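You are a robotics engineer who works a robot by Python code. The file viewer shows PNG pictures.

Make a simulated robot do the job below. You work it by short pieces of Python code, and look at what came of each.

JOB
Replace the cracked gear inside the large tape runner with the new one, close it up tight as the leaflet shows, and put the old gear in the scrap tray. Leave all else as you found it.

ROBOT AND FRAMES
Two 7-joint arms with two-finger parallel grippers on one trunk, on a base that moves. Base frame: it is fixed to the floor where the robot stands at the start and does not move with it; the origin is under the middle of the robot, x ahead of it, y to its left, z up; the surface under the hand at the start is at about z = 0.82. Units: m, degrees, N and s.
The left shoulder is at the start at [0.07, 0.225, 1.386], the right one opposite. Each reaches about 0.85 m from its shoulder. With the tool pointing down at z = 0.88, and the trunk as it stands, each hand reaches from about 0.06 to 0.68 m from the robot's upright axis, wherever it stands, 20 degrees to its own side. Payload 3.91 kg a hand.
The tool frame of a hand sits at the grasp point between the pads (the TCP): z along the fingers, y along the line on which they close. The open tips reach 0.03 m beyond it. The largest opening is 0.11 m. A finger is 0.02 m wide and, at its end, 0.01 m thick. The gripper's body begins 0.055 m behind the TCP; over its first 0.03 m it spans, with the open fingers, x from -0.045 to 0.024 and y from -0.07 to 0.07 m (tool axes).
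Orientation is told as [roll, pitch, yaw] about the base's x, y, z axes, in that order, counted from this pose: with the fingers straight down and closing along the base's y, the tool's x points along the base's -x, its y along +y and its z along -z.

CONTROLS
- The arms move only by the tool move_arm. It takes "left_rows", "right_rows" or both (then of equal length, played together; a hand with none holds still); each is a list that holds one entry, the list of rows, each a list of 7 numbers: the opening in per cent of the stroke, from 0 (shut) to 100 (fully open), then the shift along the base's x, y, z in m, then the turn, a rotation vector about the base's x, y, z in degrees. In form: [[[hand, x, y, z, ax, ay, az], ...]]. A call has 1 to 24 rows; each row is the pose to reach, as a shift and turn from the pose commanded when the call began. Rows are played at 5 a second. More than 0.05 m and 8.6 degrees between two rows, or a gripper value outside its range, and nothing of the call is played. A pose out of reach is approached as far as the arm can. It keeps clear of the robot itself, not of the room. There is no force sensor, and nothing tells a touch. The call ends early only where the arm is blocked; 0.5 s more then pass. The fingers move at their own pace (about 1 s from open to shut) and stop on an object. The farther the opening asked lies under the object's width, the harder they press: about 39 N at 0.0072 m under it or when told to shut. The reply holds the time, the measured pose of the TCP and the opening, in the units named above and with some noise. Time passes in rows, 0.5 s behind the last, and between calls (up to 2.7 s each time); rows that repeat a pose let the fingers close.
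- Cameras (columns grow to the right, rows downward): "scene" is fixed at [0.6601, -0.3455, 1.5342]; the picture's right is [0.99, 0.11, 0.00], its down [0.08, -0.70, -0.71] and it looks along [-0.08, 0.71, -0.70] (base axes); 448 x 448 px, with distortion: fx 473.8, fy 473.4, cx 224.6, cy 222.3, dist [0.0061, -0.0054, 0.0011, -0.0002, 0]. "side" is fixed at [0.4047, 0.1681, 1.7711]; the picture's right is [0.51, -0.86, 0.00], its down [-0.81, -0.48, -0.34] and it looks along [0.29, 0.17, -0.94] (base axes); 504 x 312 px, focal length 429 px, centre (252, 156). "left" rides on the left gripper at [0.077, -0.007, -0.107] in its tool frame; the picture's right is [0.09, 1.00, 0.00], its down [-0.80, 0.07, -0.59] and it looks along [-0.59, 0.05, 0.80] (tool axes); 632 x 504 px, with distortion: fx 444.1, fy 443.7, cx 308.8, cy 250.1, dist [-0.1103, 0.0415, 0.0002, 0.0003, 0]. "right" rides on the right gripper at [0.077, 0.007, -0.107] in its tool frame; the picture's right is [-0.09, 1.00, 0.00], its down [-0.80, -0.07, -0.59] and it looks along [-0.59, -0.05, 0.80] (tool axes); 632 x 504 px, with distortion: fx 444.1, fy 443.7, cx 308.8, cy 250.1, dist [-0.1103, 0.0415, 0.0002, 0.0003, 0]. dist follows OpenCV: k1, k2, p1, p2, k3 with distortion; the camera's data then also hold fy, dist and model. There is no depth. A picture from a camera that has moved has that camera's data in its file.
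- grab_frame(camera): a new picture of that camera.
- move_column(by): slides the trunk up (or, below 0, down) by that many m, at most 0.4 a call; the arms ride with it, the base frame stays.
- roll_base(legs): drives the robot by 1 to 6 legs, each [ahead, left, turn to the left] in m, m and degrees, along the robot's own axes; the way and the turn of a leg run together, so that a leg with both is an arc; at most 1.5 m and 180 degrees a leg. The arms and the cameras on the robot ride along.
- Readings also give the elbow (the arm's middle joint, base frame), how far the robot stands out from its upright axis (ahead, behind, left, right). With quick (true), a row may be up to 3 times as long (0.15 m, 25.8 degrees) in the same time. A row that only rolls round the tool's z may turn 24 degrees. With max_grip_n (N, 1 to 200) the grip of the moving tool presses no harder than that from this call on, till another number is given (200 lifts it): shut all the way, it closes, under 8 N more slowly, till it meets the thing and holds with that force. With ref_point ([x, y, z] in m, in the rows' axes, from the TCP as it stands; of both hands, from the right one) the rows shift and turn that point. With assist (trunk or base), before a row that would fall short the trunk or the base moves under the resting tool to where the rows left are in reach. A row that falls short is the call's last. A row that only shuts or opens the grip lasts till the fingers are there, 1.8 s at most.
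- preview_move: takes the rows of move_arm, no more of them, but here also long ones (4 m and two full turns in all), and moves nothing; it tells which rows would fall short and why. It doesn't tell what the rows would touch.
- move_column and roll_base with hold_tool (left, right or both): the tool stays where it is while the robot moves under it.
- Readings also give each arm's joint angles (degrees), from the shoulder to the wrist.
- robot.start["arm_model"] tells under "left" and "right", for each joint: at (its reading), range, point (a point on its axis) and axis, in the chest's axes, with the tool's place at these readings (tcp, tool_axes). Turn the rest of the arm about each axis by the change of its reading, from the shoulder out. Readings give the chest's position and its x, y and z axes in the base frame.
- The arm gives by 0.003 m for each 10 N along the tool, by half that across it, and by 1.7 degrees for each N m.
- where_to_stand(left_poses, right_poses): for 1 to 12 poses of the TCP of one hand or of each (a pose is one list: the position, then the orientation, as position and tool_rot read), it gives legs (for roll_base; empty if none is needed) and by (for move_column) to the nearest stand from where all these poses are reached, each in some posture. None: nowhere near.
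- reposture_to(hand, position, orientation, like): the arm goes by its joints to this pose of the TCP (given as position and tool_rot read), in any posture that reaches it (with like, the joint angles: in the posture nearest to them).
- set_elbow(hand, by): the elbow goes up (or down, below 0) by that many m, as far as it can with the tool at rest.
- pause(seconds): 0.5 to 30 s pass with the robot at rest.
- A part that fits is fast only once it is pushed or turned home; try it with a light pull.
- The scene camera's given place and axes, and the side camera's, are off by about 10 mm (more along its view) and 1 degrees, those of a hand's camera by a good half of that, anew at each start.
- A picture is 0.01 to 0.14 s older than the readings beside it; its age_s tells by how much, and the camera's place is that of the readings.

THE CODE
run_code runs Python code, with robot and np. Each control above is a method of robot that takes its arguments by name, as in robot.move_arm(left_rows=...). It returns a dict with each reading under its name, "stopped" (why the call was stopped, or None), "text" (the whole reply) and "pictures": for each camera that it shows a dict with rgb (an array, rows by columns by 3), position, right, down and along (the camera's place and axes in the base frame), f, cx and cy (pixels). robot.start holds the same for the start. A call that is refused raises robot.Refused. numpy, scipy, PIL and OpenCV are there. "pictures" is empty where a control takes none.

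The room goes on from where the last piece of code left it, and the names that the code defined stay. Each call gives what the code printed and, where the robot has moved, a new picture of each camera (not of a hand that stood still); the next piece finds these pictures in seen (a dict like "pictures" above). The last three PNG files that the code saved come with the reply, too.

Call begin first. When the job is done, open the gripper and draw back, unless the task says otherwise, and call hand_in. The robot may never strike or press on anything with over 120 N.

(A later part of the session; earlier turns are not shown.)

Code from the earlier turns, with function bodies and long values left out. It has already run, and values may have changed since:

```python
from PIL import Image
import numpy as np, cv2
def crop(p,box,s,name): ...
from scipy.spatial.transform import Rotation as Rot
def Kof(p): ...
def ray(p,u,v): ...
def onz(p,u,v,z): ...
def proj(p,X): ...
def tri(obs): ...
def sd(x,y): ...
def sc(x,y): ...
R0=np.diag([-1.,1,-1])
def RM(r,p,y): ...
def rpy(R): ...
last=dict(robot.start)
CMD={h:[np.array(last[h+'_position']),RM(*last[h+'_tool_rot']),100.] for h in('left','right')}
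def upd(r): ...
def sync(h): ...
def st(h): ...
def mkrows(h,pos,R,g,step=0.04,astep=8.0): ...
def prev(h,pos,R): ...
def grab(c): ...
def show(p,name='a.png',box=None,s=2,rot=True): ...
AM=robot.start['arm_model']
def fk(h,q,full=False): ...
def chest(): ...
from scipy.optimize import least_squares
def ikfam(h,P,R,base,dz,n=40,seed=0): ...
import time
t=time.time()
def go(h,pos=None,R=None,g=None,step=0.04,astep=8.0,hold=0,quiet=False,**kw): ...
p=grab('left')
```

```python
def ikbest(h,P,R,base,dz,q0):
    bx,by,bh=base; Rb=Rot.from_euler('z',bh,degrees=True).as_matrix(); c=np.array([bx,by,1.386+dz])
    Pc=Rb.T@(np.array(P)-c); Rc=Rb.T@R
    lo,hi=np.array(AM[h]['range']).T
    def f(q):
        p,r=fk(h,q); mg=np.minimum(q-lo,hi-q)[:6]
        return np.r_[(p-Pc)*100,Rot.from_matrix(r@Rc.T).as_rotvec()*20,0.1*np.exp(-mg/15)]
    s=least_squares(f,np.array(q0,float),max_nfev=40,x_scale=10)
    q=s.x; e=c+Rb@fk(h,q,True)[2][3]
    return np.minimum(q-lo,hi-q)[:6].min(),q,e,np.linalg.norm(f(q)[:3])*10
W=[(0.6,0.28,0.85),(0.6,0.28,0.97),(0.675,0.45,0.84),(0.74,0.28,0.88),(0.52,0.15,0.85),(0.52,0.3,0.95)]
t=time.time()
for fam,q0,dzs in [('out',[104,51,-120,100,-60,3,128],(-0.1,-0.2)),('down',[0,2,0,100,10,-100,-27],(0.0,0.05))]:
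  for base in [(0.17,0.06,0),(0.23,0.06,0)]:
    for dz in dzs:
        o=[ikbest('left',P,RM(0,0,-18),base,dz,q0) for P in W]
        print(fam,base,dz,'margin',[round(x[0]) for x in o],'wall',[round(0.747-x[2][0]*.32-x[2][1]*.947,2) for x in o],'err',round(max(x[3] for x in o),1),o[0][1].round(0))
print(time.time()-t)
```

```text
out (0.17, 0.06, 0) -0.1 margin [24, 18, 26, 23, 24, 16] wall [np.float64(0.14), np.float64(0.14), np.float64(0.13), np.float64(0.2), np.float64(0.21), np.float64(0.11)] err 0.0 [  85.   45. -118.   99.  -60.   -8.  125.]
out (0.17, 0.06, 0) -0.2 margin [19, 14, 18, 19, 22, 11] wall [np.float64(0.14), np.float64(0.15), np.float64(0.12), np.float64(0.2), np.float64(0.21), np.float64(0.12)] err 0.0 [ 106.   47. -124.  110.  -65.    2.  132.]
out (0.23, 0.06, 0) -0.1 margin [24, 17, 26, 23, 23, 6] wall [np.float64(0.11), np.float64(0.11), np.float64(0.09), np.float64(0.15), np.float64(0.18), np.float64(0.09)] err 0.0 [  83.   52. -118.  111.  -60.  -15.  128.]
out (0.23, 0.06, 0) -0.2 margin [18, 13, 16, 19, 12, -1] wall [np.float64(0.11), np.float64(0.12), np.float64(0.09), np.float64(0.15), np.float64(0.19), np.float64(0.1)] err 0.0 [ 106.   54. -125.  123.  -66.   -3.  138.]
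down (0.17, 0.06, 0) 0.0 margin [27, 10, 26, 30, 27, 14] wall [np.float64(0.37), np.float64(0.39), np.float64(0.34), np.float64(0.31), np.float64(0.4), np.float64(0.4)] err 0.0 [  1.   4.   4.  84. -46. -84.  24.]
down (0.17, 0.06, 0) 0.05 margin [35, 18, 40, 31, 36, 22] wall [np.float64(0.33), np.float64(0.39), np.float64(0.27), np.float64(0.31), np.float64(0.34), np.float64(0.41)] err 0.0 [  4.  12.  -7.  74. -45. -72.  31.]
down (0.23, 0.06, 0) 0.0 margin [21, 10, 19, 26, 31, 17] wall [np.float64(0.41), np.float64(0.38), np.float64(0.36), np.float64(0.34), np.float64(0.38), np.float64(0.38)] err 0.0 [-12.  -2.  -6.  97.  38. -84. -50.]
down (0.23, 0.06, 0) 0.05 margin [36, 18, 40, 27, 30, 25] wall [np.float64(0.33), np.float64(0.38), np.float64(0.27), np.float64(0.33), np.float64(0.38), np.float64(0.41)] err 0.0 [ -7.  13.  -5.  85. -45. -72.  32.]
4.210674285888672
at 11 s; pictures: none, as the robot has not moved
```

```python
go('left',[0.42,0.26,1.02],RM(0,0,-18))
r=upd(robot.move_column(by=0.04)); sync('left');sync('right');st('left');st('right')
o=ikbest('left',(0.45,0.26,1.0),RM(0,0,-18),(0,0,0),0.04,[0,10,0,90,-30,-90,20]);print(o)
try:
    r=upd(robot.reposture_to(hand='left',position=[0.45,0.26,1.0],orientation=[0,0,-18],like=[float(x) for x in o[1]]))
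    print(r['text']); sync('left')
except robot.Refused as e: print('refused',e)
```

```text
left [0.418  0.2597 1.0199] [-0.2, 0.0, -18.2] w 0.11 j [-64.2, 134.0, 35.3, 113.2, -50.9, 3.4, 131.4] elb [0.2726, 0.431, 1.4653] stop None
   err mm [-2.  -0.3 -0.1]
left [0.4194 0.2611 1.0598] [-0.2, 0.1, -18.3] w 0.11 j [-64.3, 134.1, 35.2, 113.0, -50.7, 3.4, 131.3] elb [0.2728, 0.4324, 1.5049] stop None
right [0.3748 0.0271 1.0667] [0.2, 2.0, 0.0] w 0.1097 j [4.8, -5.5, -38.2, 106.8, -0.2, -115.2, 38.7] elb [0.1087, -0.1849, 1.1293] stop None
(np.float64(11.636948968827525), array([   1.8544,    3.0698,    0.9077,  100.9502,   13.7489, -103.3631,  -32.4104]), array([0.0972, 0.2392, 1.1282]), np.float64(0.002237925989152434))
refused it found no way there; nothing moved
at 17 s; pictures: scene, right, left, side
```

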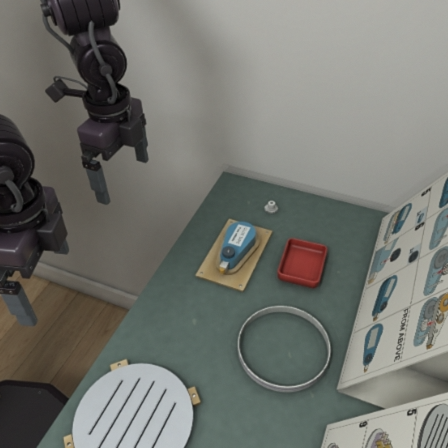

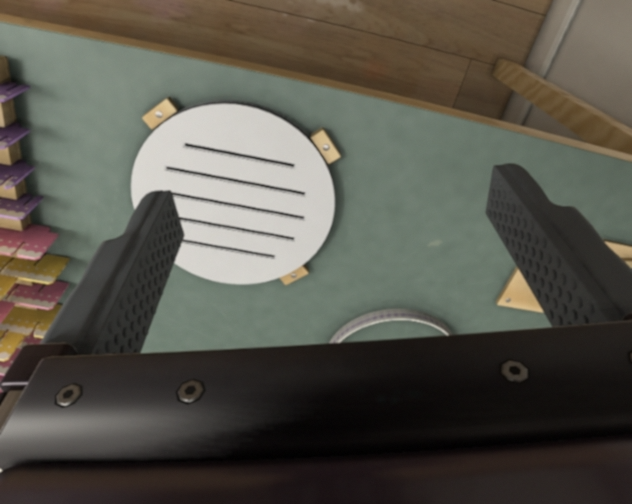

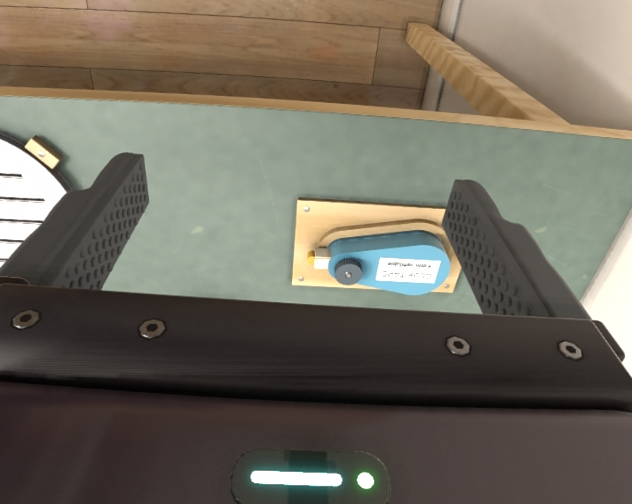

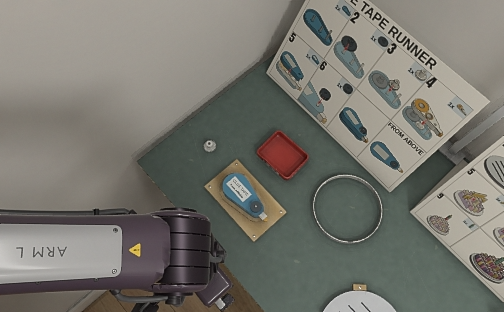

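```python
c,C=chest()
q0=np.array(last['left_joint angles']); q1=o[1]
def world(h,q):
    c,C=chest();P,Rt,pts=fk(h,q,True); return c+C@P,C@Rt,[c+C@x for x in pts]
def wall(x): return 0.747-x[0]*.32-x[1]*.947
for s in np.linspace(0,1,9):
    q=q0+(q1-q0)*s;P,Rt,pts=world('left',q);print(q.round(0),P.round(3),rpy(Rt).round(0),'wall tcp/elb/wr',round(wall(P),2),round(wall(pts[3]),2),round(wall(pts[5]),2))
lo,hi=np.array(AM['left']['range']).T
N=7
def cost(x):
    Q=np.vstack([q0,x.reshape(N-1,7),q1]); res=[np.diff(Q,axis=0).ravel()*0.01]
    for q in Q[1:-1]:
        P,Rt,pts=world('left',q); mg=np.minimum(q-lo,hi-q)
        res.append((P-np.array([0.44,0.28,1.08]))*6); res.append(np.maximum(0,12-mg)*0.2)
    return np.concatenate(res)
x0=np.array([q0+(q1-q0)*i/N for i in range(1,N)]).ravel()
s=least_squares(cost,x0,max_nfev=30,x_scale=10)
Q=np.vstack([q0,s.x.reshape(N-1,7),q1])
for q in Q:
    P,Rt,pts=world('left',q);print(q.round(0),P.round(3),rpy(Rt).round(0),'wall tcp/elb/wr',round(wall(P),2),round(wall(pts[3]),2),round(wall(pts[5]),2))
```

```text
[-64. 134.  35. 113. -51.   3. 131.] [0.417 0.258 1.061] [ -0.  -0. -18.] wall tcp/elb/wr 0.37 0.25 0.37
[-56. 118.  31. 111. -43. -10. 111.] [0.493 0.333 1.098] [  8. -20. -22.] wall tcp/elb/wr 0.27 0.22 0.3
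[-48. 101.  27. 110. -35. -23.  90.] [0.531 0.421 1.136] [ 23. -33. -27.] wall tcp/elb/wr 0.18 0.22 0.24
[-39.  85.  22. 108. -27. -37.  70.] [0.529 0.504 1.154] [ 39. -37. -28.] wall tcp/elb/wr 0.1 0.23 0.2
[-31.  69.  18. 107. -18. -50.  49.] [0.5  0.56 1.14] [ 47. -35. -22.] wall tcp/elb/wr 0.06 0.26 0.19
[-23.  52.  14. 105. -10. -63.  29.] [0.464 0.568 1.094] [ 46. -27. -11.] wall tcp/elb/wr 0.06 0.3 0.2
[-15.  36.   9. 104.  -2. -77.   9.] [0.441 0.517 1.035] [ 36. -16.  -4.] wall tcp/elb/wr 0.12 0.36 0.24
[ -6.  19.   5. 102.   6. -90. -12.] [0.44  0.409 0.993] [21. -5. -5.] wall tcp/elb/wr 0.22 0.42 0.29
[   2.    3.    1.  101.   14. -103.  -32.] [0.454 0.261 0.998] [ -0.   0. -18.] wall tcp/elb/wr 0.35 0.49 0.35
[-64. 134.  35. 113. -51.   3. 131.] [0.417 0.258 1.061] [ -0.  -0. -18.] wall tcp/elb/wr 0.37 0.25 0.37
[-54. 114.  26. 120. -37.  -7. 108.] [0.439 0.282 1.082] [ -1. -20. -26.] wall tcp/elb/wr 0.34 0.22 0.33
[-46.  94.  16. 126. -26. -19.  85.] [0.434 0.285 1.086] [  4. -35. -30.] wall tcp/elb/wr 0.34 0.22 0.33
[-37.  72.   5. 129. -19. -33.  61.] [0.435 0.284 1.084] [ 14. -43. -32.] wall tcp/elb/wr 0.34 0.25 0.36
[-29.  52.  -2. 130. -12. -50.  38.] [0.439 0.282 1.081] [ 24. -40. -32.] wall tcp/elb/wr 0.34 0.31 0.39
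[-21.  34.  -5. 129.  -5. -70.  14.] [0.442 0.282 1.079] [ 26. -31. -26.] wall tcp/elb/wr 0.34 0.38 0.41
[-11.  17.  -4. 123.   4. -90.  -9.] [0.448 0.282 1.073] [ 19. -18. -18.] wall tcp/elb/wr 0.34 0.44 0.4
[   2.    3.    1.  101.   14. -103.  -32.] [0.454 0.261 0.998] [ -0.   0. -18.] wall tcp/elb/wr 0.35 0.49 0.35
at 17 s; pictures: none, as the robot has not moved
```

```python
for q in Q[1:]:
    P,Rt,pts=world('left',q)
    try:
        r=upd(robot.reposture_to(hand='left',position=[float(x) for x in P],orientation=[float(x) for x in rpy(Rt)],like=[float(x) for x in q]))
        sync('left');st('left')
        if r['stopped'] or np.abs(np.array(last['left_joint angles'])-q).max()>30: print('off',q);break
    except robot.Refused as e: print('refused',e);break
```

```text
left [0.4396 0.2799 1.0818] [-1.3, -19.7, -26.1] w 0.11 j [-54.2, 114.9, 26.3, 120.3, -37.4, -7.5, 108.5] elb [0.1891, 0.4942, 1.4893] stop None
left [0.4346 0.2861 1.0853] [3.7, -35.1, -29.9] w 0.11 j [-45.9, 94.1, 15.4, 126.6, -26.1, -19.1, 85.0] elb [0.1019, 0.5258, 1.4297] stop None
left [0.4335 0.2847 1.0841] [14.4, -42.6, -32.5] w 0.11 j [-36.7, 70.2, 5.2, 129.5, -20.0, -33.2, 59.5] elb [0.0263, 0.5084, 1.3367] stop None
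left [0.4387 0.282  1.0822] [24.6, -40.5, -31.7] w 0.11 j [-29.3, 52.7, -2.3, 131.1, -12.0, -51.3, 37.8] elb [-0.002, 0.4612, 1.254] stop None
left [0.4403 0.2822 1.079 ] [26.3, -31.1, -25.8] w 0.11 j [-21.6, 34.6, -5.7, 129.5, -4.9, -70.2, 15.1] elb [-0.0009, 0.3974, 1.1874] stop None
left [0.4459 0.2823 1.074 ] [19.0, -18.2, -18.5] w 0.11 j [-11.4, 17.3, -3.4, 123.8, 0.1, -89.9, -5.6] elb [0.0341, 0.3146, 1.1412] stop None
refused it found no way there; nothing moved
at 25 s; pictures: scene, left, side
```

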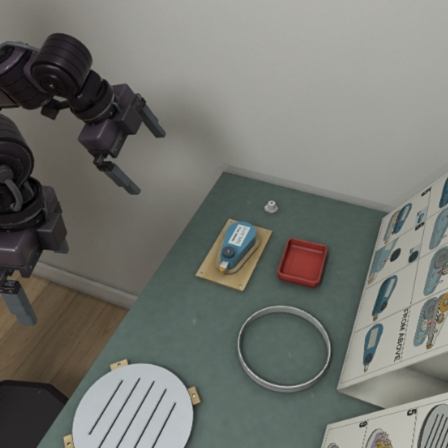

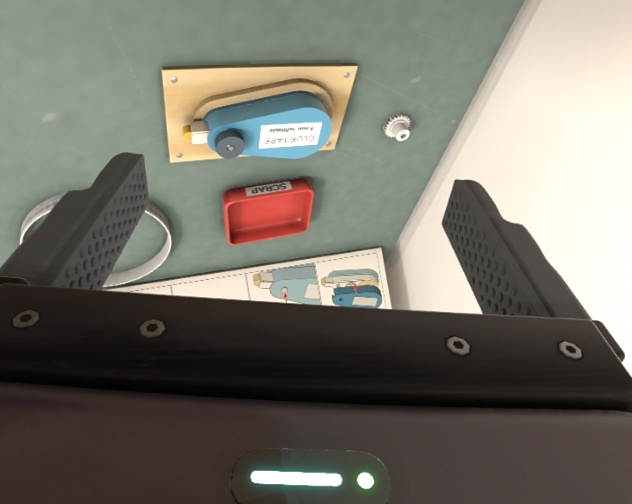

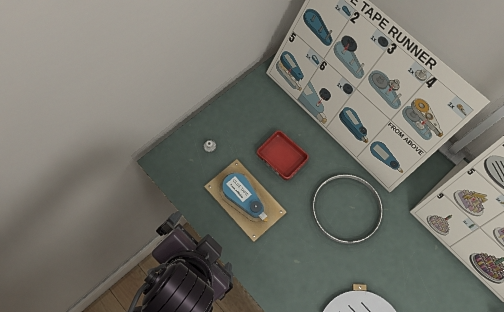

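```python
go('right',[0.38,-0.10,1.06],RM(0,-15,0))
prev('left',[0.46,0.27,1.0],RM(0,0,-18))
go('left',[0.46,0.27,1.0],RM(0,0,-18))
print(last['stands out'])
```

```text
right [ 0.3787 -0.099   1.0607] [-0.2, -15.3, 0.1] w 0.1097 j [-9.3, 14.5, -28.7, 126.6, -1.7, -98.2, 33.6] elb [0.0416, -0.2926, 1.1348] stop None
   err mm [-1.3  1.   0.7]
every row is in reach
left [0.4595 0.2715 0.9981] [0.1, -0.1, -17.8] w 0.11 j [3.0, 4.7, -0.1, 99.9, 19.9, -103.6, -37.3] elb [0.1047, 0.249, 1.1242] stop None
   err mm [-0.5  1.5 -1.9]
[0.508, 0.265, 0.342, 0.36]
at 29 s; pictures: scene, right, left, side
```

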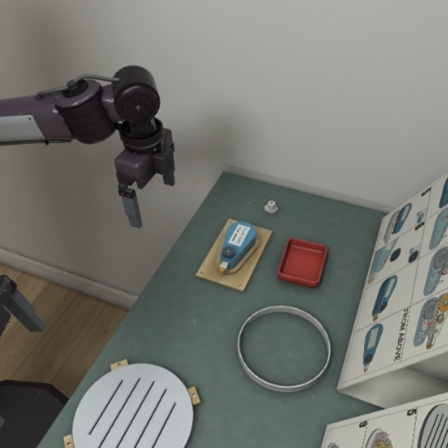

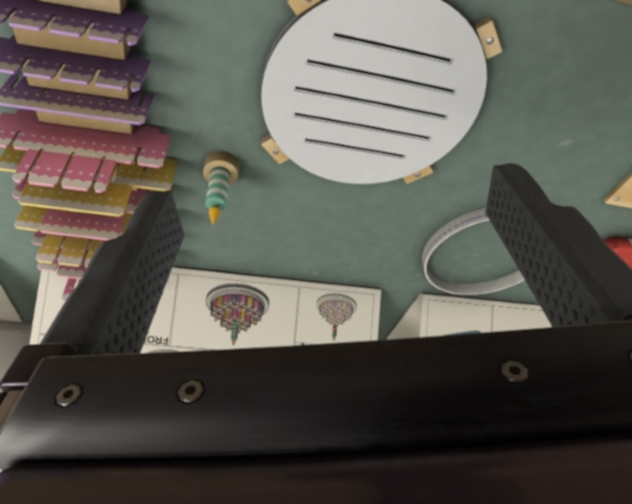

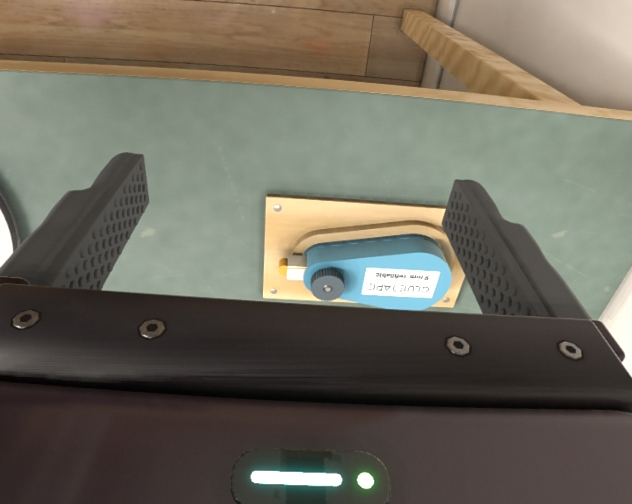

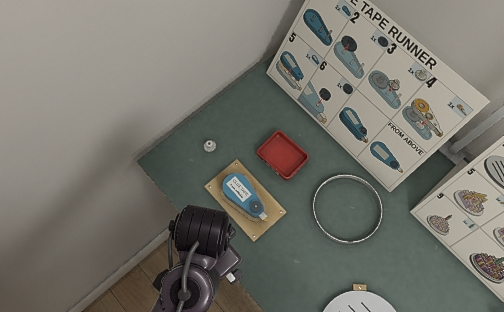

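```python
r=upd(robot.roll_base(legs=[[0.19,0.08,0]])); print(r['text']); sync('left');sync('right')
```

```text
time: 31.0
left_position: [0.6485, 0.3527, 0.9989]
left_tool_rot: [0.1, 0.0, -17.7]
left_grip_width: 0.11
left_joint angles: [3.0, 4.7, -0.1, 100.0, 19.9, -103.6, -37.3]
left_elbow: [0.2949, 0.3307, 1.1285]
right_position: [0.5658, -0.0179, 1.0611]
right_tool_rot: [-0.3, -15.3, 0.2]
right_grip_width: 0.1097
right_joint angles: [-9.3, 14.7, -28.9, 126.8, -1.7, -98.4, 33.8]
right_elbow: [0.2288, -0.2122, 1.1351]
trunk travel left (down, up): [-0.92, 0.02]
robot x, y, heading: [0.187, 0.0766, -0.1]
stands out: [0.508, 0.265, 0.342, 0.36]
chest position: [0.1938, 0.0816, 1.4246]
chest axes: [[1.0, 0.0016, -0.0033], [-0.0016, 1.0, -0.0005], [0.0033, 0.0005, 1.0]]
at 31 s; pictures: scene, right, left, side
```

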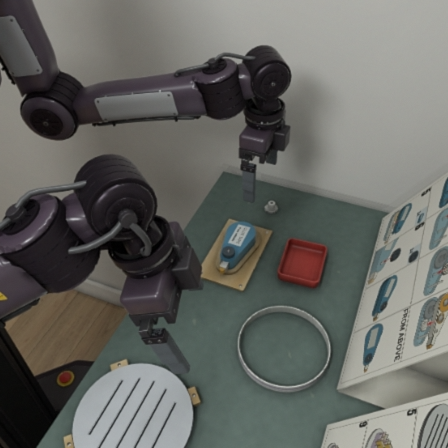

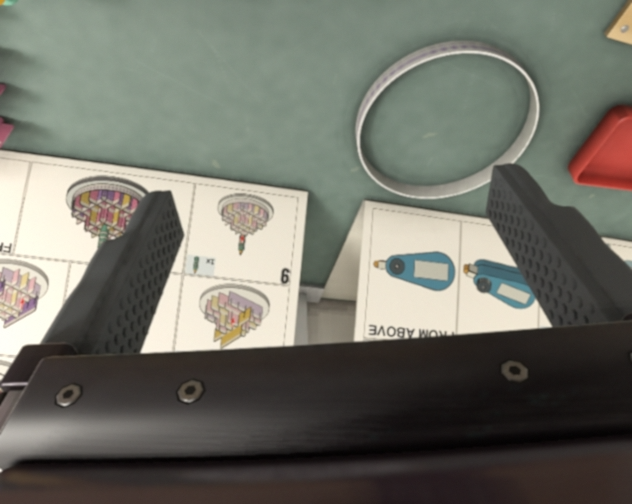

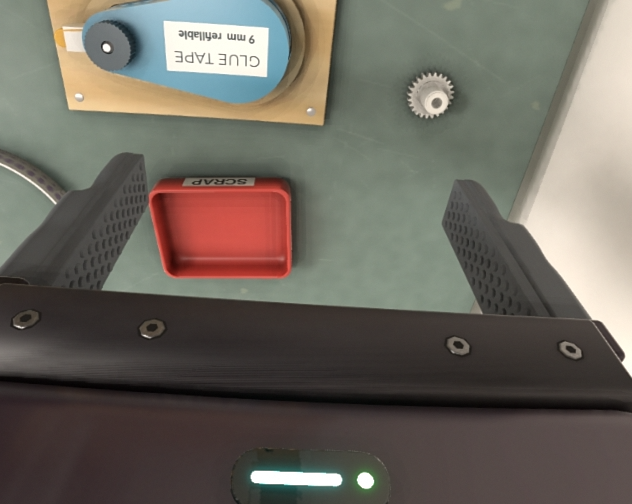

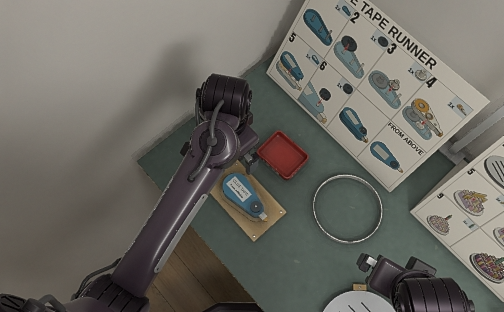

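```python
def meas(h,n=4):
    Ps=[];Rs=[];pic=None
    for i in range(n):
        r=upd(robot.grab_frame(camera=h)); 
        Ps.append(r[h+'_position']);Rs.append(RM(*r[h+'_tool_rot'])@R0.T)
        pic=r['pictures'][h]; 
        if i==0: acc=pic['rgb'].astype(float)
        else: acc+=pic['rgb']
    P=np.mean(Ps,0);R=Rot.from_matrix(np.array(Rs)).mean().as_matrix()@R0
    pic=dict(pic);pic['rgb']=(acc/n).round().astype(np.uint8);pic['P']=P;pic['R']=R;pic['sd']=np.std(Ps,0);pic['cP']=CMD[h][0].copy();pic['cR']=CMD[h][1].copy();pic['h']=h;pic['w']=r[h+'_grip_width']
    return pic
def fwd(yaw): return np.array([np.cos(np.radians(yaw)),np.sin(np.radians(yaw)),0])
CEN=np.array([0.607,0.305,0.83])
def viewpose(tgt,yaw,z,ang=26,pitch=0):
    # TCP so that tgt lies ang degrees ahead of the camera's vertical
    R=RM(0,pitch,yaw); off=R@np.array([0.077,-0.007,-0.107])
    hgt=z+off[2]-tgt[2]; cam=np.array(tgt)-fwd(yaw)*hgt*np.tan(np.radians(ang-pitch))
    P=cam-off;P[2]=z
    return P,R
V=[]
for yaw,z in [(-18,0.97),(-18,0.91),(-63,0.93),(-108,0.94)]:
    P,R=viewpose(CEN,yaw,z,27); go('left',P,R,hold=1); V.append(meas('left')); print(V[-1]['sd']*1000,(V[-1]['P']-P)*1000, last.get("left joints allow a turn about the tool's z of"))
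def sheet(ps,name='a.png',box=(0,0,632,330),cols=2,s=1):
    ims=[Image.fromarray(p['rgb']).crop(box) for p in ps];w,h=ims[0].size
    out=Image.new('RGB',(w*cols,h*((len(ims)+cols-1)//cols)))
    for i,im in enumerate(ims): out.paste(im,((i%cols)*w,(i//cols)*h))
    out.resize((int(out.width*s),int(out.height*s)),Image.BICUBIC).save(name)
sheet(V)
```

```text
left [0.563  0.3255 0.9687] [0.1, 0.0, -17.7] w 0.11 j [-14.0, 4.2, -3.6, 112.1, 21.5, -98.3, -34.6] elb [0.2061, 0.3222, 1.1265] stop None
   err mm [ 0.2986 -1.2537 -1.3   ]
Traceback (most recent call last):
  File "code16", line 23, in <module>
    P,R=viewpose(CEN,yaw,z,27); go('left',P,R,hold=1); V.append(meas('left')); print(V[-1]['sd']*1000,(V[-1]['P']-P)*1000, last.get("left joints allow a turn about the tool's z of"))
                                                                ~~~~^^^^^^^^
  File "code16", line 6, in meas
    Ps.append(r[h+'_position']);Rs.append(RM(*r[h+'_tool_rot'])@R0.T)
              ~^^^^^^^^^^^^^^^
KeyError: 'left_position'
at 33 s; pictures: scene, left, side
```

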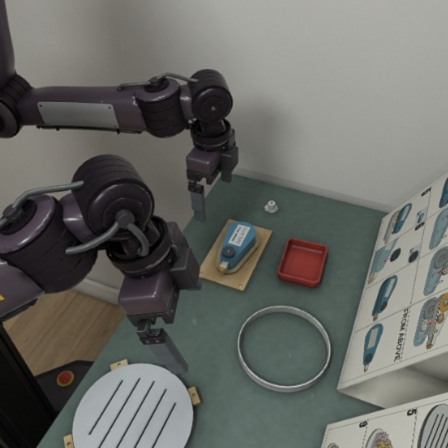

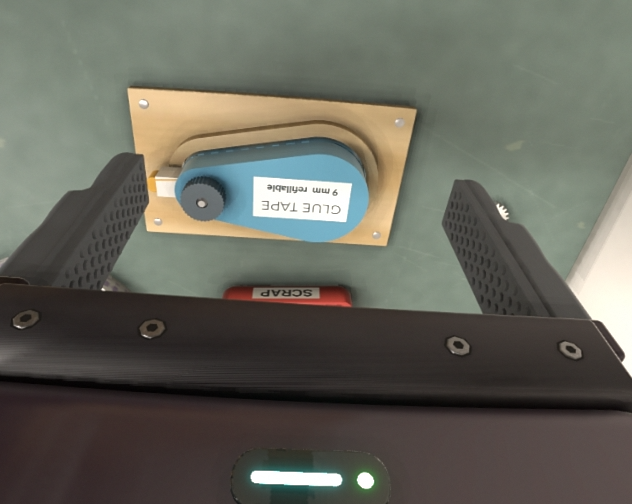

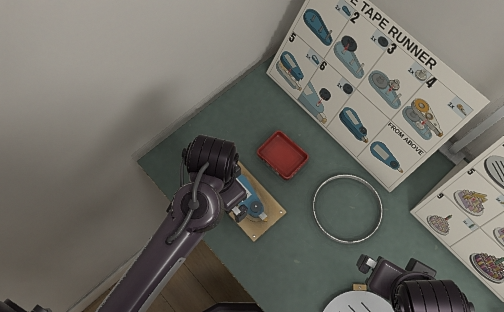

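```python
r=robot.grab_frame(camera='left');print(r['text'],r.keys())
for i in range(4):
    p=robot.grab_frame(camera='left')['pictures']['left'];print(p['position'],p['along'],p['right'],p['age_s'])
for i in range(6):
    r=upd(robot.pause(seconds=0.5));print(r['time'],r['left_position'],r['left_tool_rot'],r['chest position'],r['left_joint angles'],r['left_grip_width'])
print(CMD['left'][0],rpy(CMD['left'][1]))
```

```text
taken dict_keys(['stopped', 'text', 'taken', 'pictures'])
[0.486  0.3422 1.0749] [ 0.5798 -0.1278 -0.8046] [0.2186 0.9758 0.0026] 0.03
[0.486  0.3422 1.0749] [ 0.5798 -0.1278 -0.8046] [0.2186 0.9758 0.0026] 0.03
[0.486  0.3422 1.0749] [ 0.5798 -0.1278 -0.8046] [0.2186 0.9758 0.0026] 0.03
[0.486  0.3422 1.0749] [ 0.5798 -0.1278 -0.8046] [0.2186 0.9758 0.0026] 0.03
33.2 [0.5614, 0.324, 0.9708] [0.1, 0.0, -17.7] [0.1916, 0.0815, 1.4253] [-14.2, 4.2, -3.6, 112.4, 21.5, -98.3, -34.6] 0.11
33.7 [0.5615, 0.3241, 0.9707] [0.1, 0.0, -17.7] [0.1918, 0.0815, 1.4253] [-14.2, 4.2, -3.6, 112.3, 21.5, -98.3, -34.6] 0.11
34.2 [0.5616, 0.3241, 0.9708] [0.1, 0.0, -17.7] [0.1918, 0.0815, 1.4253] [-14.2, 4.2, -3.6, 112.3, 21.5, -98.3, -34.6] 0.11
34.8 [0.5615, 0.3241, 0.9707] [0.1, 0.0, -17.7] [0.1918, 0.0815, 1.4253] [-14.2, 4.2, -3.6, 112.3, 21.5, -98.3, -34.6] 0.11
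35.3 [0.5615, 0.3241, 0.9707] [0.1, 0.0, -17.7] [0.1918, 0.0815, 1.4253] [-14.2, 4.2, -3.6, 112.3, 21.5, -98.3, -34.6] 0.11
35.8 [0.5615, 0.3241, 0.9707] [0.1, 0.0, -17.7] [0.1918, 0.0815, 1.4253] [-14.2, 4.2, -3.6, 112.3, 21.5, -98.3, -34.6] 0.11
[0.5627 0.3268 0.97  ] [  0.   0. -18.]
at 36 s; pictures: scene, side
```

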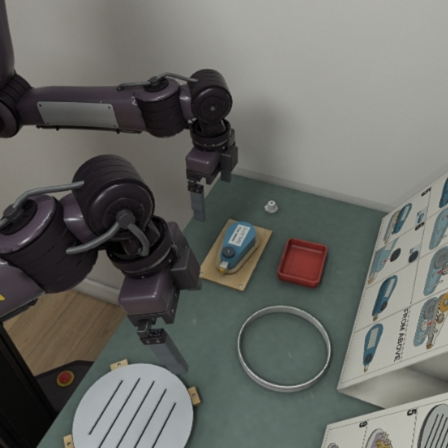

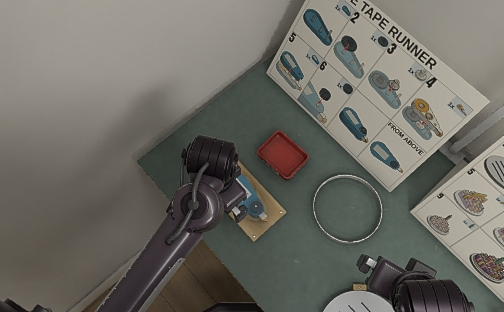

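```python
def settle(h='left',t=0.8,dosync=True):
    r=upd(robot.pause(seconds=t))
    if dosync: sync(h)
    return np.array(last[h+'_position']),RM(*last[h+'_tool_rot'])
def meas(h='left',t=0.8,dosync=True,n=2):
    P,R=settle(h,t,dosync)
    pics=[robot.grab_frame(camera=h)['pictures'][h] for i in range(n)]
    pic=dict(pics[-1]);pic['rgb']=np.mean([p['rgb'] for p in pics],0).round().astype(np.uint8)
    pic['P']=P;pic['R']=R;pic['h']=h;pic['w']=last[h+'_grip_width']
    return pic
V=[meas()]
for yaw,z in [(-18,0.91),(-63,0.93),(-108,0.94),(-108,0.90),(27,0.93)]:
    P,R=viewpose(CEN,yaw,z,27); go('left',P,R); V.append(meas('left')); print('   settled',(V[-1]['P']-P)*1000,rpy(V[-1]['R']), last.get("left joints allow a turn about the tool's z of"))
def sheet(ps,name='a.png',box=(0,0,632,330),cols=2,s=1):
    ims=[Image.fromarray(p['rgb']).crop(box) for p in ps];w,h=ims[0].size
    out=Image.new('RGB',(w*cols,h*((len(ims)+cols-1)//cols)))
    for i,im in enumerate(ims): out.paste(im,((i%cols)*w,(i//cols)*h))
    out.resize((int(out.width*s),int(out.height*s)),Image.BICUBIC).save(name)
sheet(V)
```

```text
left [0.5915 0.3192 0.9083] [0.1, 0.2, -18.2] w 0.11 j [-8.4, 0.0, -2.0, 97.3, 19.8, -88.9, -36.1] elb [0.2318, 0.3049, 1.1265] stop None
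   err mm [-0.2766  1.8934 -1.7   ]
   settled [ 0.1234  1.2934 -2.3   ] [  0.1   0.1 -18.2] [220.0, -270.0]
left [0.6002 0.3359 0.9312] [-0.2, -0.1, -63.1] w 0.11 j [-7.4, -1.1, 5.9, 100.2, -3.1, -92.7, -66.1] elb [0.2405, 0.3016, 1.1246] stop None
   err mm [-0.1111  2.3535  1.2   ]
   settled [0.3889 0.6535 1.1   ] [ -0.3  -0.1 -63.1] [160.0, -300.0]
left [0.6233 0.3349 0.9387] [0.1, 0.0, -108.0] w 0.11 j [-2.0, -2.2, 10.8, 96.4, -24.2, -94.2, -94.9] elb [0.2672, 0.2986, 1.1254] stop None
   err mm [-0.7302  0.139  -1.3   ]
   settled [-0.7302  0.239  -1.2   ] [   0.1    0.  -107.9] [120.0, -110.0]
left [0.6188 0.3164 0.9022] [0.1, 0.0, -107.9] w 0.11 j [-3.2, 0.5, 5.7, 91.2, -22.7, -87.8, -91.0] elb [0.2604, 0.3072, 1.1263] stop None
   err mm [1.0679 1.0225 2.2   ]
   settled [1.0679 1.0225 2.2   ] [   0.1    0.  -107.9] [170.0, -200.0]
left [0.5798 0.2986 0.9292] [-0.2, 0.1, 26.9] w 0.11 j [-8.1, 3.7, -12.4, 100.9, 45.5, -92.9, -5.9] elb [0.235, 0.3215, 1.1249] stop None
   err mm [ 1.3465  0.2889 -0.8   ]
   settled [ 1.5465  0.1889 -0.8   ] [-0.2  0.2 26.8] [260.0, -200.0]
at 50 s; pictures: scene, left, side, a.png
```

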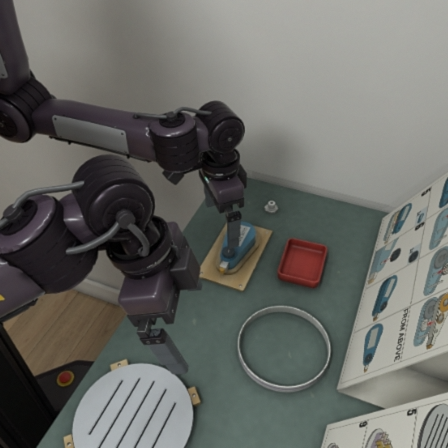

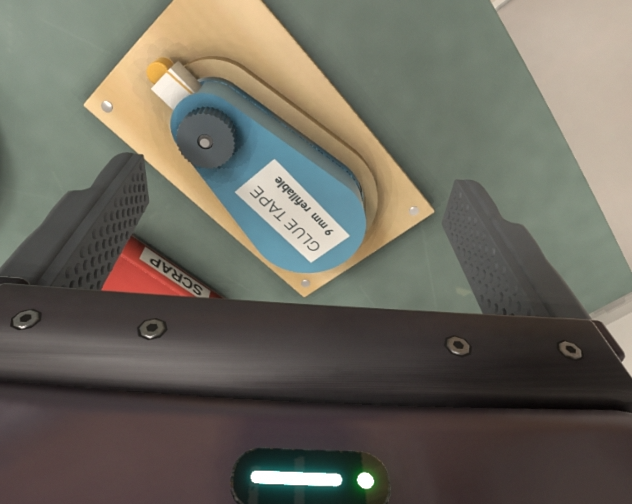

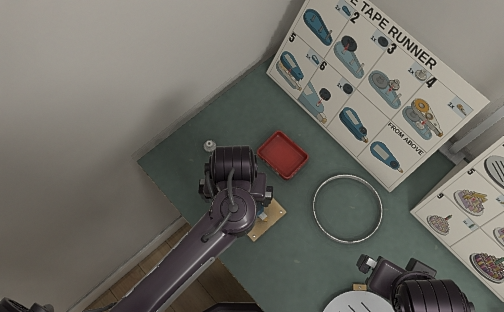

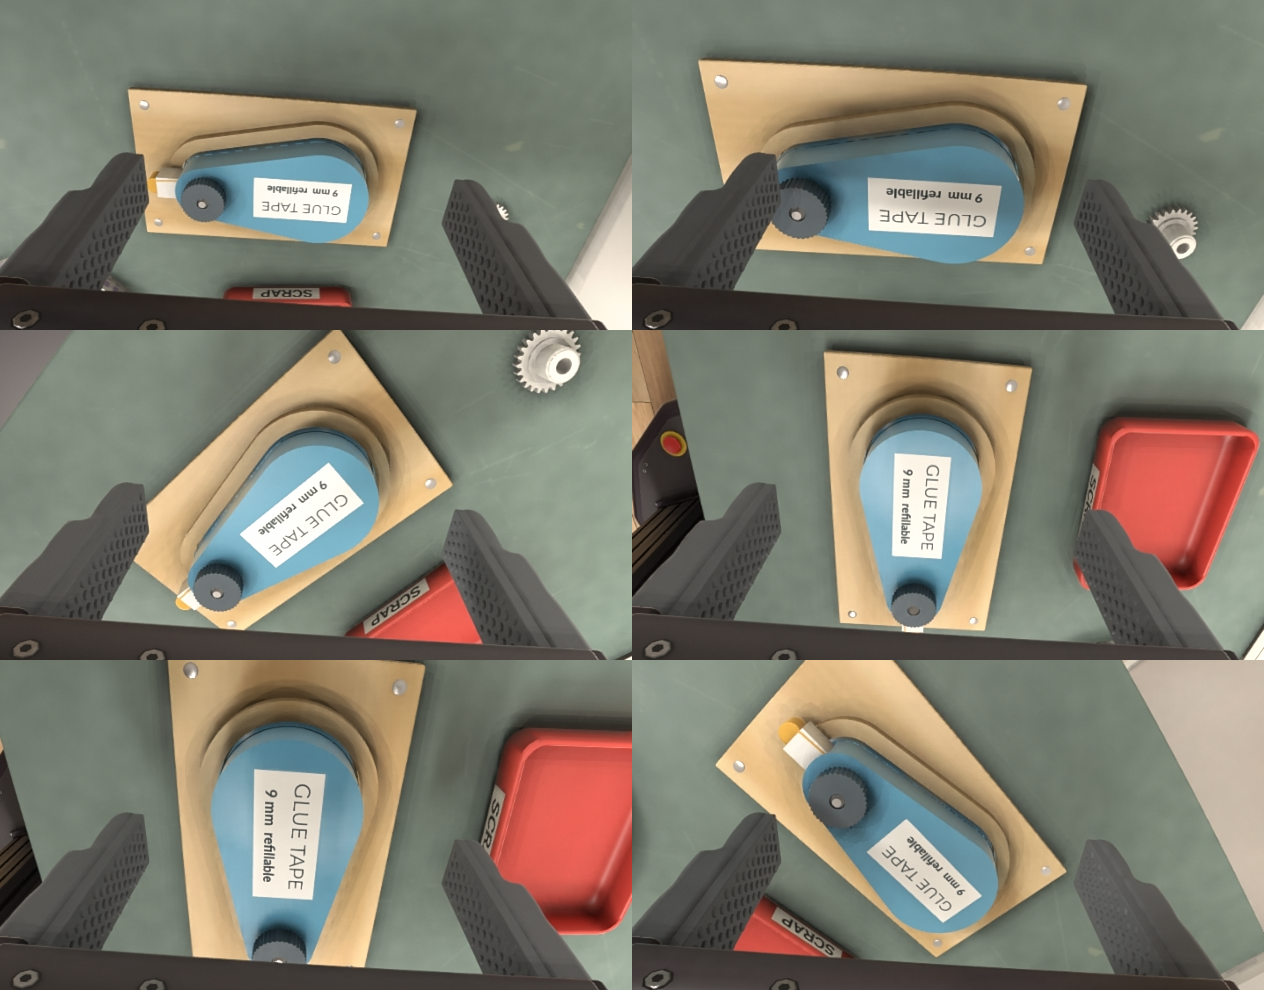

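```python
for yaw,z,pit in [(72,0.93,0),(117,0.93,0),(72,0.905,0)]:
    P,R=viewpose(CEN,yaw,z,29,pit); go('left',P,R,quiet=True); V.append(meas('left')); print('   settled',(V[-1]['P']-P)*1000,rpy(V[-1]['R']),last['left_joint angles'])
for yaw,z,pit in [(27,0.92,-25),(-18,0.91,-30),(-63,0.92,-22)]:
    P,R=viewpose(CEN,yaw,z,25,pit); go('left',P,R,quiet=True); V.append(meas('left')); print('   settled',(V[-1]['P']-P)*1000,rpy(V[-1]['R']),last['left_joint angles'])
sheet(V[6:])
```

```text
settled [-0.8797 -1.5684 -0.2   ] [ 0.2 -0.3 72. ] [-1.8, 5.8, -22.7, 95.7, 66.1, -94.7, 28.8]
   settled [ 0.4025 -0.9937 -0.7   ] [  0.2   0.3 116.9] [3.9, 2.5, -20.8, 88.9, 69.1, -94.1, 68.3]
   settled [-1.062   2.0522  1.2   ] [ 0.1 -0.2 72.2] [-5.6, 0.0, -11.8, 94.3, 46.2, -88.0, 37.5]
   settled [-1.4064 -1.7933  0.    ] [ -0.5 -25.   27. ] [-21.0, 22.8, -33.8, 111.6, 42.9, -64.6, 25.4]
   settled [ 2.4643 -0.9284 -1.2   ] [  0.3 -29.8 -18.1] [-33.5, 28.4, -0.9, 111.5, -25.7, -39.3, 28.2]
   settled [-0.9737  1.9222  0.3   ] [ -0.2 -22.2 -63. ] [-5.5, 42.9, -7.8, 93.4, -67.1, -27.0, 19.3]
at 64 s; pictures: scene, left, side, a.png
```

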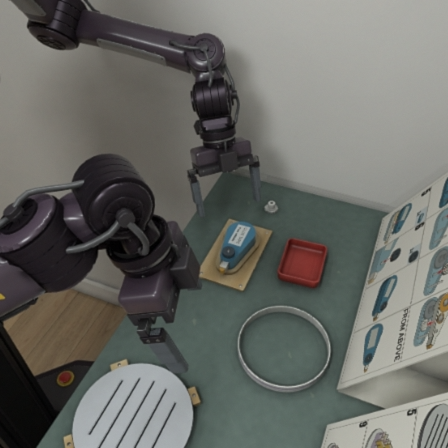

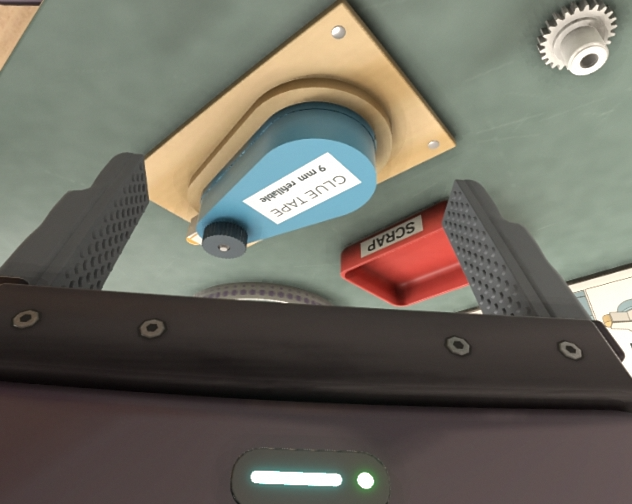

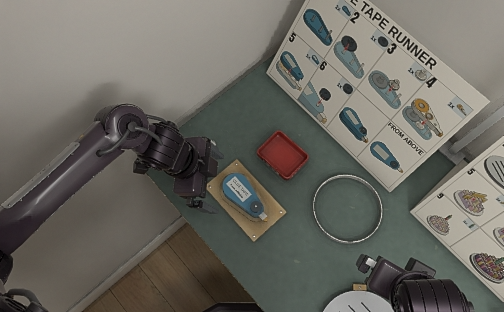

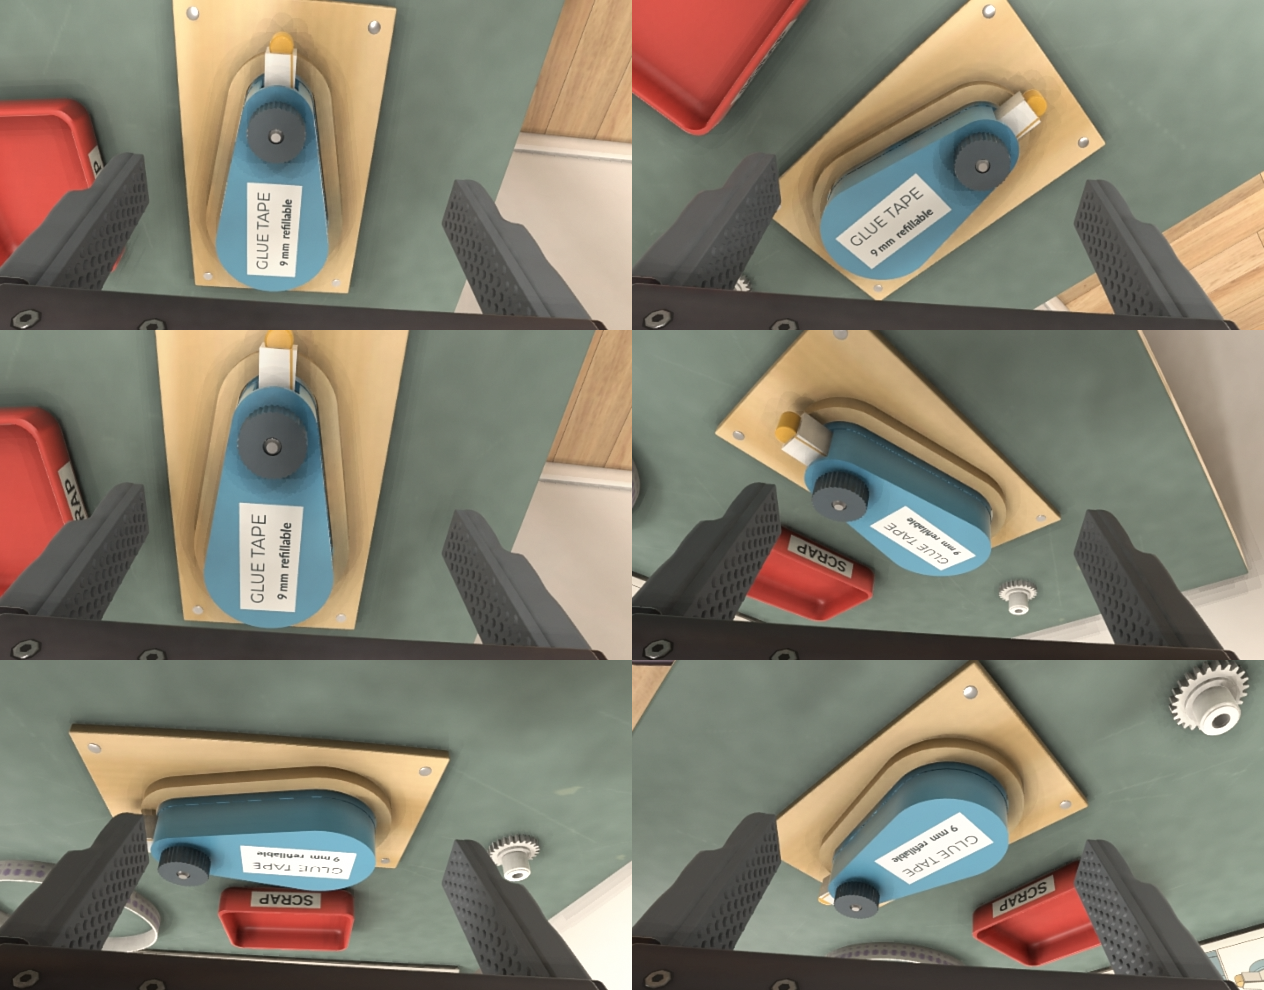

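```python
print(last['left_elbow'],wall(last['left_elbow']))
go('left',[0.58,0.30,0.94],RM(0,0,-18)); settle()
from scipy import ndimage as ndi
# rough label corners: order tip-near(robot side), tip-far, back-far, back-near
lab0={0:[(254,177),(253,217),(347,222),(351,183)],2:[(239,203),(270,237),(362,169),(330,133)],3:[(261,225),(309,229),(319,125),(263,123)]}
LP=np.array([tri([(V[i],*lab0[i][k]) for i in lab0])[0] for k in range(4)]);print(LP)
scr0={0:[(144,104),(158,222),(376,236),(399,124)],3:[(220,284),(341,290),(380,56),(211,42)]}
SP=np.array([tri([(V[i],*scr0[i][k]) for i in scr0])[0] for k in range(4)]);print(SP)
def undist(p,uv):
    return cv2.undistortPointsIter(np.array(uv,float).reshape(-1,1,2),Kof(p),np.array(p['dist']),None,None,(3,50,1e-9))[:,0]
def dist(p,xy):
    xy=np.atleast_2d(xy);return cv2.projectPoints(np.c_[xy,np.ones(len(xy))],np.zeros(3),np.zeros(3),Kof(p),np.array(p['dist']))[0][:,0]
def label_corners(p,LP):
    g=p['rgb'][...,0].astype(float); uv=proj(p,LP); cen=uv.mean(0)
    m=((p['rgb'].min(2)>165)&(np.ptp(p['rgb'].astype(int),axis=2)<35)).astype(np.uint8)
    m=ndi.binary_fill_holes(m); lb,n=ndi.label(m); k=lb[int(cen[1]),int(cen[0])]
    if k==0: return None
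    cnt=max(cv2.findContours((lb==k).astype(np.uint8),cv2.RETR_EXTERNAL,cv2.CHAIN_APPROX_NONE)[0],key=len)
    ap=cv2.approxPolyDP(cnt,5,True)[:,0].astype(float)
    if len(ap)!=4: return None
    q=np.array([ap[np.argmin(np.linalg.norm(ap-ap.mean(0)-(u-cen),axis=1))] for u in uv]); lines=[]
    for a in range(4):
        A,B=q[a],q[(a+1)%4]; d=(B-A)/np.linalg.norm(B-A); nn=np.array([-d[1],d[0]]); nn*=np.sign(nn@(A-q.mean(0))); pts=[]
        for s in np.linspace(.12,.88,20):
            ts=np.linspace(-3,4,57); xy=A+(B-A)*s+ts[:,None]*nn; v=ndi.map_coordinates(g,[xy[:,1],xy[:,0]],order=1)
            gr=np.maximum(-np.gradient(v),0)**2; pts.append(A+(B-A)*s+nn*(gr@ts)/gr.sum())
        x=undist(p,pts); c=x.mean(0); nrm=np.linalg.svd(x-c)[2][1]; lines.append(np.r_[nrm,-nrm@c])
    cs=[np.cross(lines[a-1],lines[a]) for a in range(4)]
    return dist(p,[c[:2]/c[2] for c in cs])
def screw(p,X,win=14):
    u,v=proj(p,X)[0]
    if not(8<u<624 and 8<v<295): return None
    x0,y0=max(0,int(u)-win),max(0,int(v)-win); im=p['rgb'][y0:int(v)+win,x0:int(u)+win].astype(float)
    s=(im[...,0]-im[...,2])/(im[...,0]+1); md=np.median(s)
    if md<0.25: return None
    lb,n=ndi.label(s<md*0.62); best=None
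    for k in range(1,n+1):
        m=lb==k
        if m[0].any() or m[-1].any() or m[:,0].any() or m[:,-1].any() or m.sum()<15: continue
        cy,cx=ndi.center_of_mass(ndi.binary_fill_holes(m)); best=(x0+cx,y0+cy)
    return best
obs=[]
for i,p in enumerate(V):
    c=label_corners(p,LP)
    if c is not None: obs+=[(i,k,*c[k],1.0) for k in range(4)]
    ss=[screw(p,SP[k]) for k in range(4)]
    obs+=[(i,4+k,*ss[k],0.6) for k in range(4) if ss[k]]
    print(i,c is not None,[s is not None for s in ss])
def corr(p,x):
    A=np.array([p['right'],p['down'],p['along']]).T; A=Rot.from_matrix(A).as_matrix()
    q=dict(p);q['position']=np.array(p['position'])+A@x[:3];A=A@Rot.from_rotvec(x[3:6]).as_matrix()
    q['right'],q['down'],q['along']=A.T;return q
def res(x):
    X=x[6:].reshape(-1,3);cs=[corr(p,x[:6]) for p in V]
    return np.concatenate([(proj(cs[i],X[k])[0]-(u,v))*w for i,k,u,v,w in obs]+[x[:3]/0.02])
s=least_squares(res,np.r_[np.zeros(6),LP.ravel(),SP.ravel()],loss='soft_l1',x_scale=0.001)
CAL={'left':s.x[:6]};X=s.x[6:].reshape(-1,3);print(s.x[:3]*1000,np.degrees(s.x[3:6]));print(X)
rr=s.fun[:-3].reshape(-1,2)
for i in range(len(V)):
    m=[j for j,o in enumerate(obs) if o[0]==i]
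    if m: print(i,rr[m].mean(0).round(2),rr[m].std(0).round(2))
print(np.sqrt(np.diag(np.linalg.inv(s.jac.T@s.jac)))[:9]*1000)
```

```text
[0.2573, 0.5042, 1.2019] 0.1871866000000001
left [0.5805 0.2993 0.9402] [0.1, -0.1, -17.8] w 0.11 j [25.4, 43.2, -46.4, 96.3, -83.6, -42.4, 104.7] elb [0.3695, 0.5011, 1.2222] stop None
   err mm [ 0.5 -0.7  0.2]
[[0.5886 0.2901 0.8518]
 [0.612  0.2822 0.8534]
 [0.6292 0.3361 0.8515]
 [0.6054 0.3428 0.8513]]
[[0.5418 0.2348 0.8254]
 [0.6187 0.2106 0.825 ]
 [0.6639 0.3527 0.8243]
 [0.5874 0.377  0.8241]]
0 True [True, True, True, True]
1 False [True, False, True, True]
2 True [False, False, True, True]
3 True [True, True, True, True]
4 True [False, False, True, True]
5 True [False, True, True, True]
6 True [False, False, False, True]
7 True [False, False, False, True]
8 True [False, False, True, True]
9 True [False, True, False, True]
10 True [True, False, True, True]
11 True [False, False, True, True]
[  1.5107   4.305  -12.8333] [ 0.349   0.6795 -0.0919]
[[0.5901 0.2902 0.854 ]
 [0.6161 0.2823 0.8541]
 [0.6332 0.3379 0.8541]
 [0.6072 0.3459 0.854 ]
 [0.5418 0.2324 0.8249]
 [0.6228 0.2067 0.8232]
 [0.6692 0.3572 0.8234]
 [0.588  0.382  0.8231]]
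0 [-0.49 -0.65] [0.32 0.29]
1 [-0.78  0.38] [0.55 0.33]
2 [-1.31  1.21] [0.41 0.35]
3 [ 0.23 -0.23] [0.27 0.16]
4 [-0.43 -0.74] [0.13 0.35]
5 [-0.13  0.64] [0.34 0.3 ]
6 [2.04 1.25] [0.43 0.48]
7 [-0.46 -0.7 ] [0.18 0.17]
8 [ 0.58 -0.49] [0.11 0.15]
9 [-0.17  0.47] [0.23 0.19]
10 [ 0.2  -1.43] [0.32 0.67]
11 [2.14 1.24] [0.5  0.38]
[1.0074 1.1048 4.0067 3.7653 5.0908 9.9509 0.417  0.3169 0.8481]
at 67 s; pictures: scene, left, side
```

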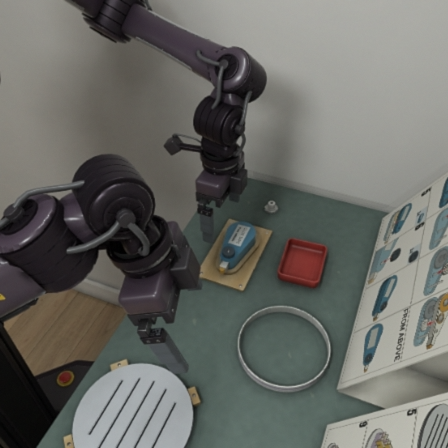

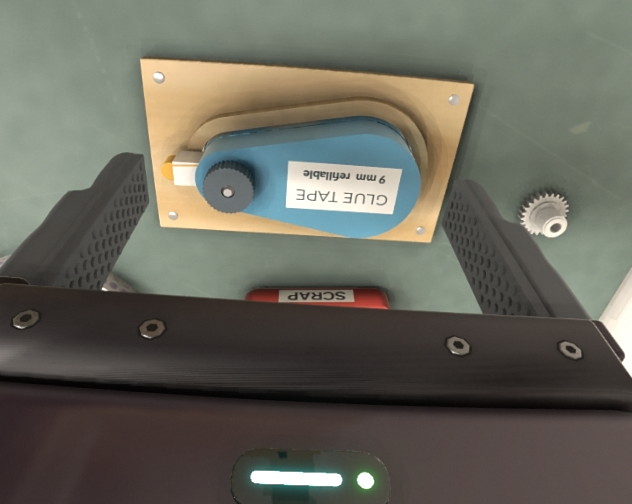

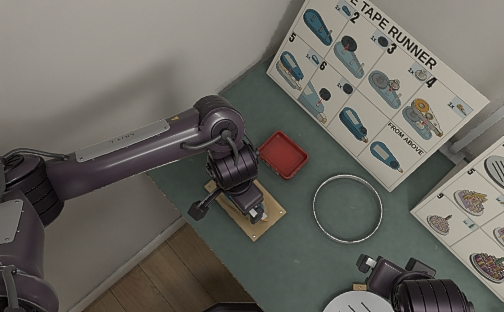

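```python
def base(): 
    b=last['robot x, y, heading'];return (b[0],b[1],b[2])
def plan_way(h,q1,Pm,N=4):
    q0=np.array(last[h+'_joint angles']);lo,hi=np.array(AM[h]['range']).T
    def cost(x):
        Q=np.vstack([q0,x.reshape(N-1,7),q1]); res=[np.diff(Q,axis=0).ravel()*0.01]
        for q in Q[1:-1]:
            P,Rt,pts=world(h,q); mg=np.minimum(q-lo,hi-q)
            res.append((P-np.array(Pm))*8); res.append(np.maximum(0,10-mg)*0.2)
        return np.concatenate(res)
    x0=np.array([q0+(q1-q0)*i/N for i in range(1,N)]).ravel()
    s=least_squares(cost,x0,max_nfev=30,x_scale=10)
    Q=np.vstack([q0,s.x.reshape(N-1,7),q1])
    for q in Q:
        P,Rt,pts=world(h,q);print(q.round(0),P.round(3),rpy(Rt).round(0),'wall tcp/elb/wr',round(wall(P),2),round(wall(pts[3]),2),round(wall(pts[5]),2))
    return Q
def run_way(h,Q):
    for q in Q[1:]:
        P,Rt,pts=world(h,q)
        try:
            r=upd(robot.reposture_to(hand=h,position=[float(x) for x in P],orientation=[float(x) for x in rpy(Rt)],like=[float(x) for x in q]))
            sync(h);st(h)
            if r['stopped'] or np.abs(np.array(last[h+'_joint angles'])-q).max()>30: print('off',q);break
        except robot.Refused as e: print('refused',e);break
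go('left',[0.60,0.27,0.99],RM(0,-8,-18))
o=ikbest('left',(0.61,0.27,0.99),RM(0,-12,-18),base(),0.04,[0,10,0,90,-10,-90,0]);print(o)
Q=plan_way('left',o[1],(0.61,0.27,0.995))
```

```text
left [0.6005 0.2699 0.99  ] [0.2, -7.7, -18.2] w 0.11 j [35.0, 47.1, -55.3, 105.9, -80.5, -39.4, 113.7] elb [0.3926, 0.5136, 1.2526] stop None
   err mm [ 0.5 -0.1  0. ]
(np.float64(22.790084168057128), array([ -8.2883,  -0.2099, -10.7707, 109.8173,  41.8366, -89.8972, -49.2808]), array([0.2311, 0.2945, 1.1271]), np.float64(0.00023511255574321335))
[ 35.  47. -55. 106. -80. -39. 114.] [0.599 0.268 0.993] [  0.  -8. -18.] wall tcp/elb/wr 0.3 0.14 0.3
[ 16.  49. -44. 114. -54. -60.  73.] [0.614 0.268 0.991] [ 16. -19. -38.] wall tcp/elb/wr 0.3 0.15 0.33
[ -1.  39. -34. 116. -23. -76.  32.] [0.614 0.268 0.992] [ 24. -16. -39.] wall tcp/elb/wr 0.3 0.2 0.35
[ -9.  20. -23. 114.   9. -86.  -9.] [0.613 0.269 0.993] [ 16. -11. -29.] wall tcp/elb/wr 0.3 0.29 0.34
[ -8.  -0. -11. 110.  42. -90. -49.] [0.615 0.275 0.988] [ -0. -12. -18.] wall tcp/elb/wr 0.29 0.39 0.29
at 68 s; pictures: scene, left, side
```

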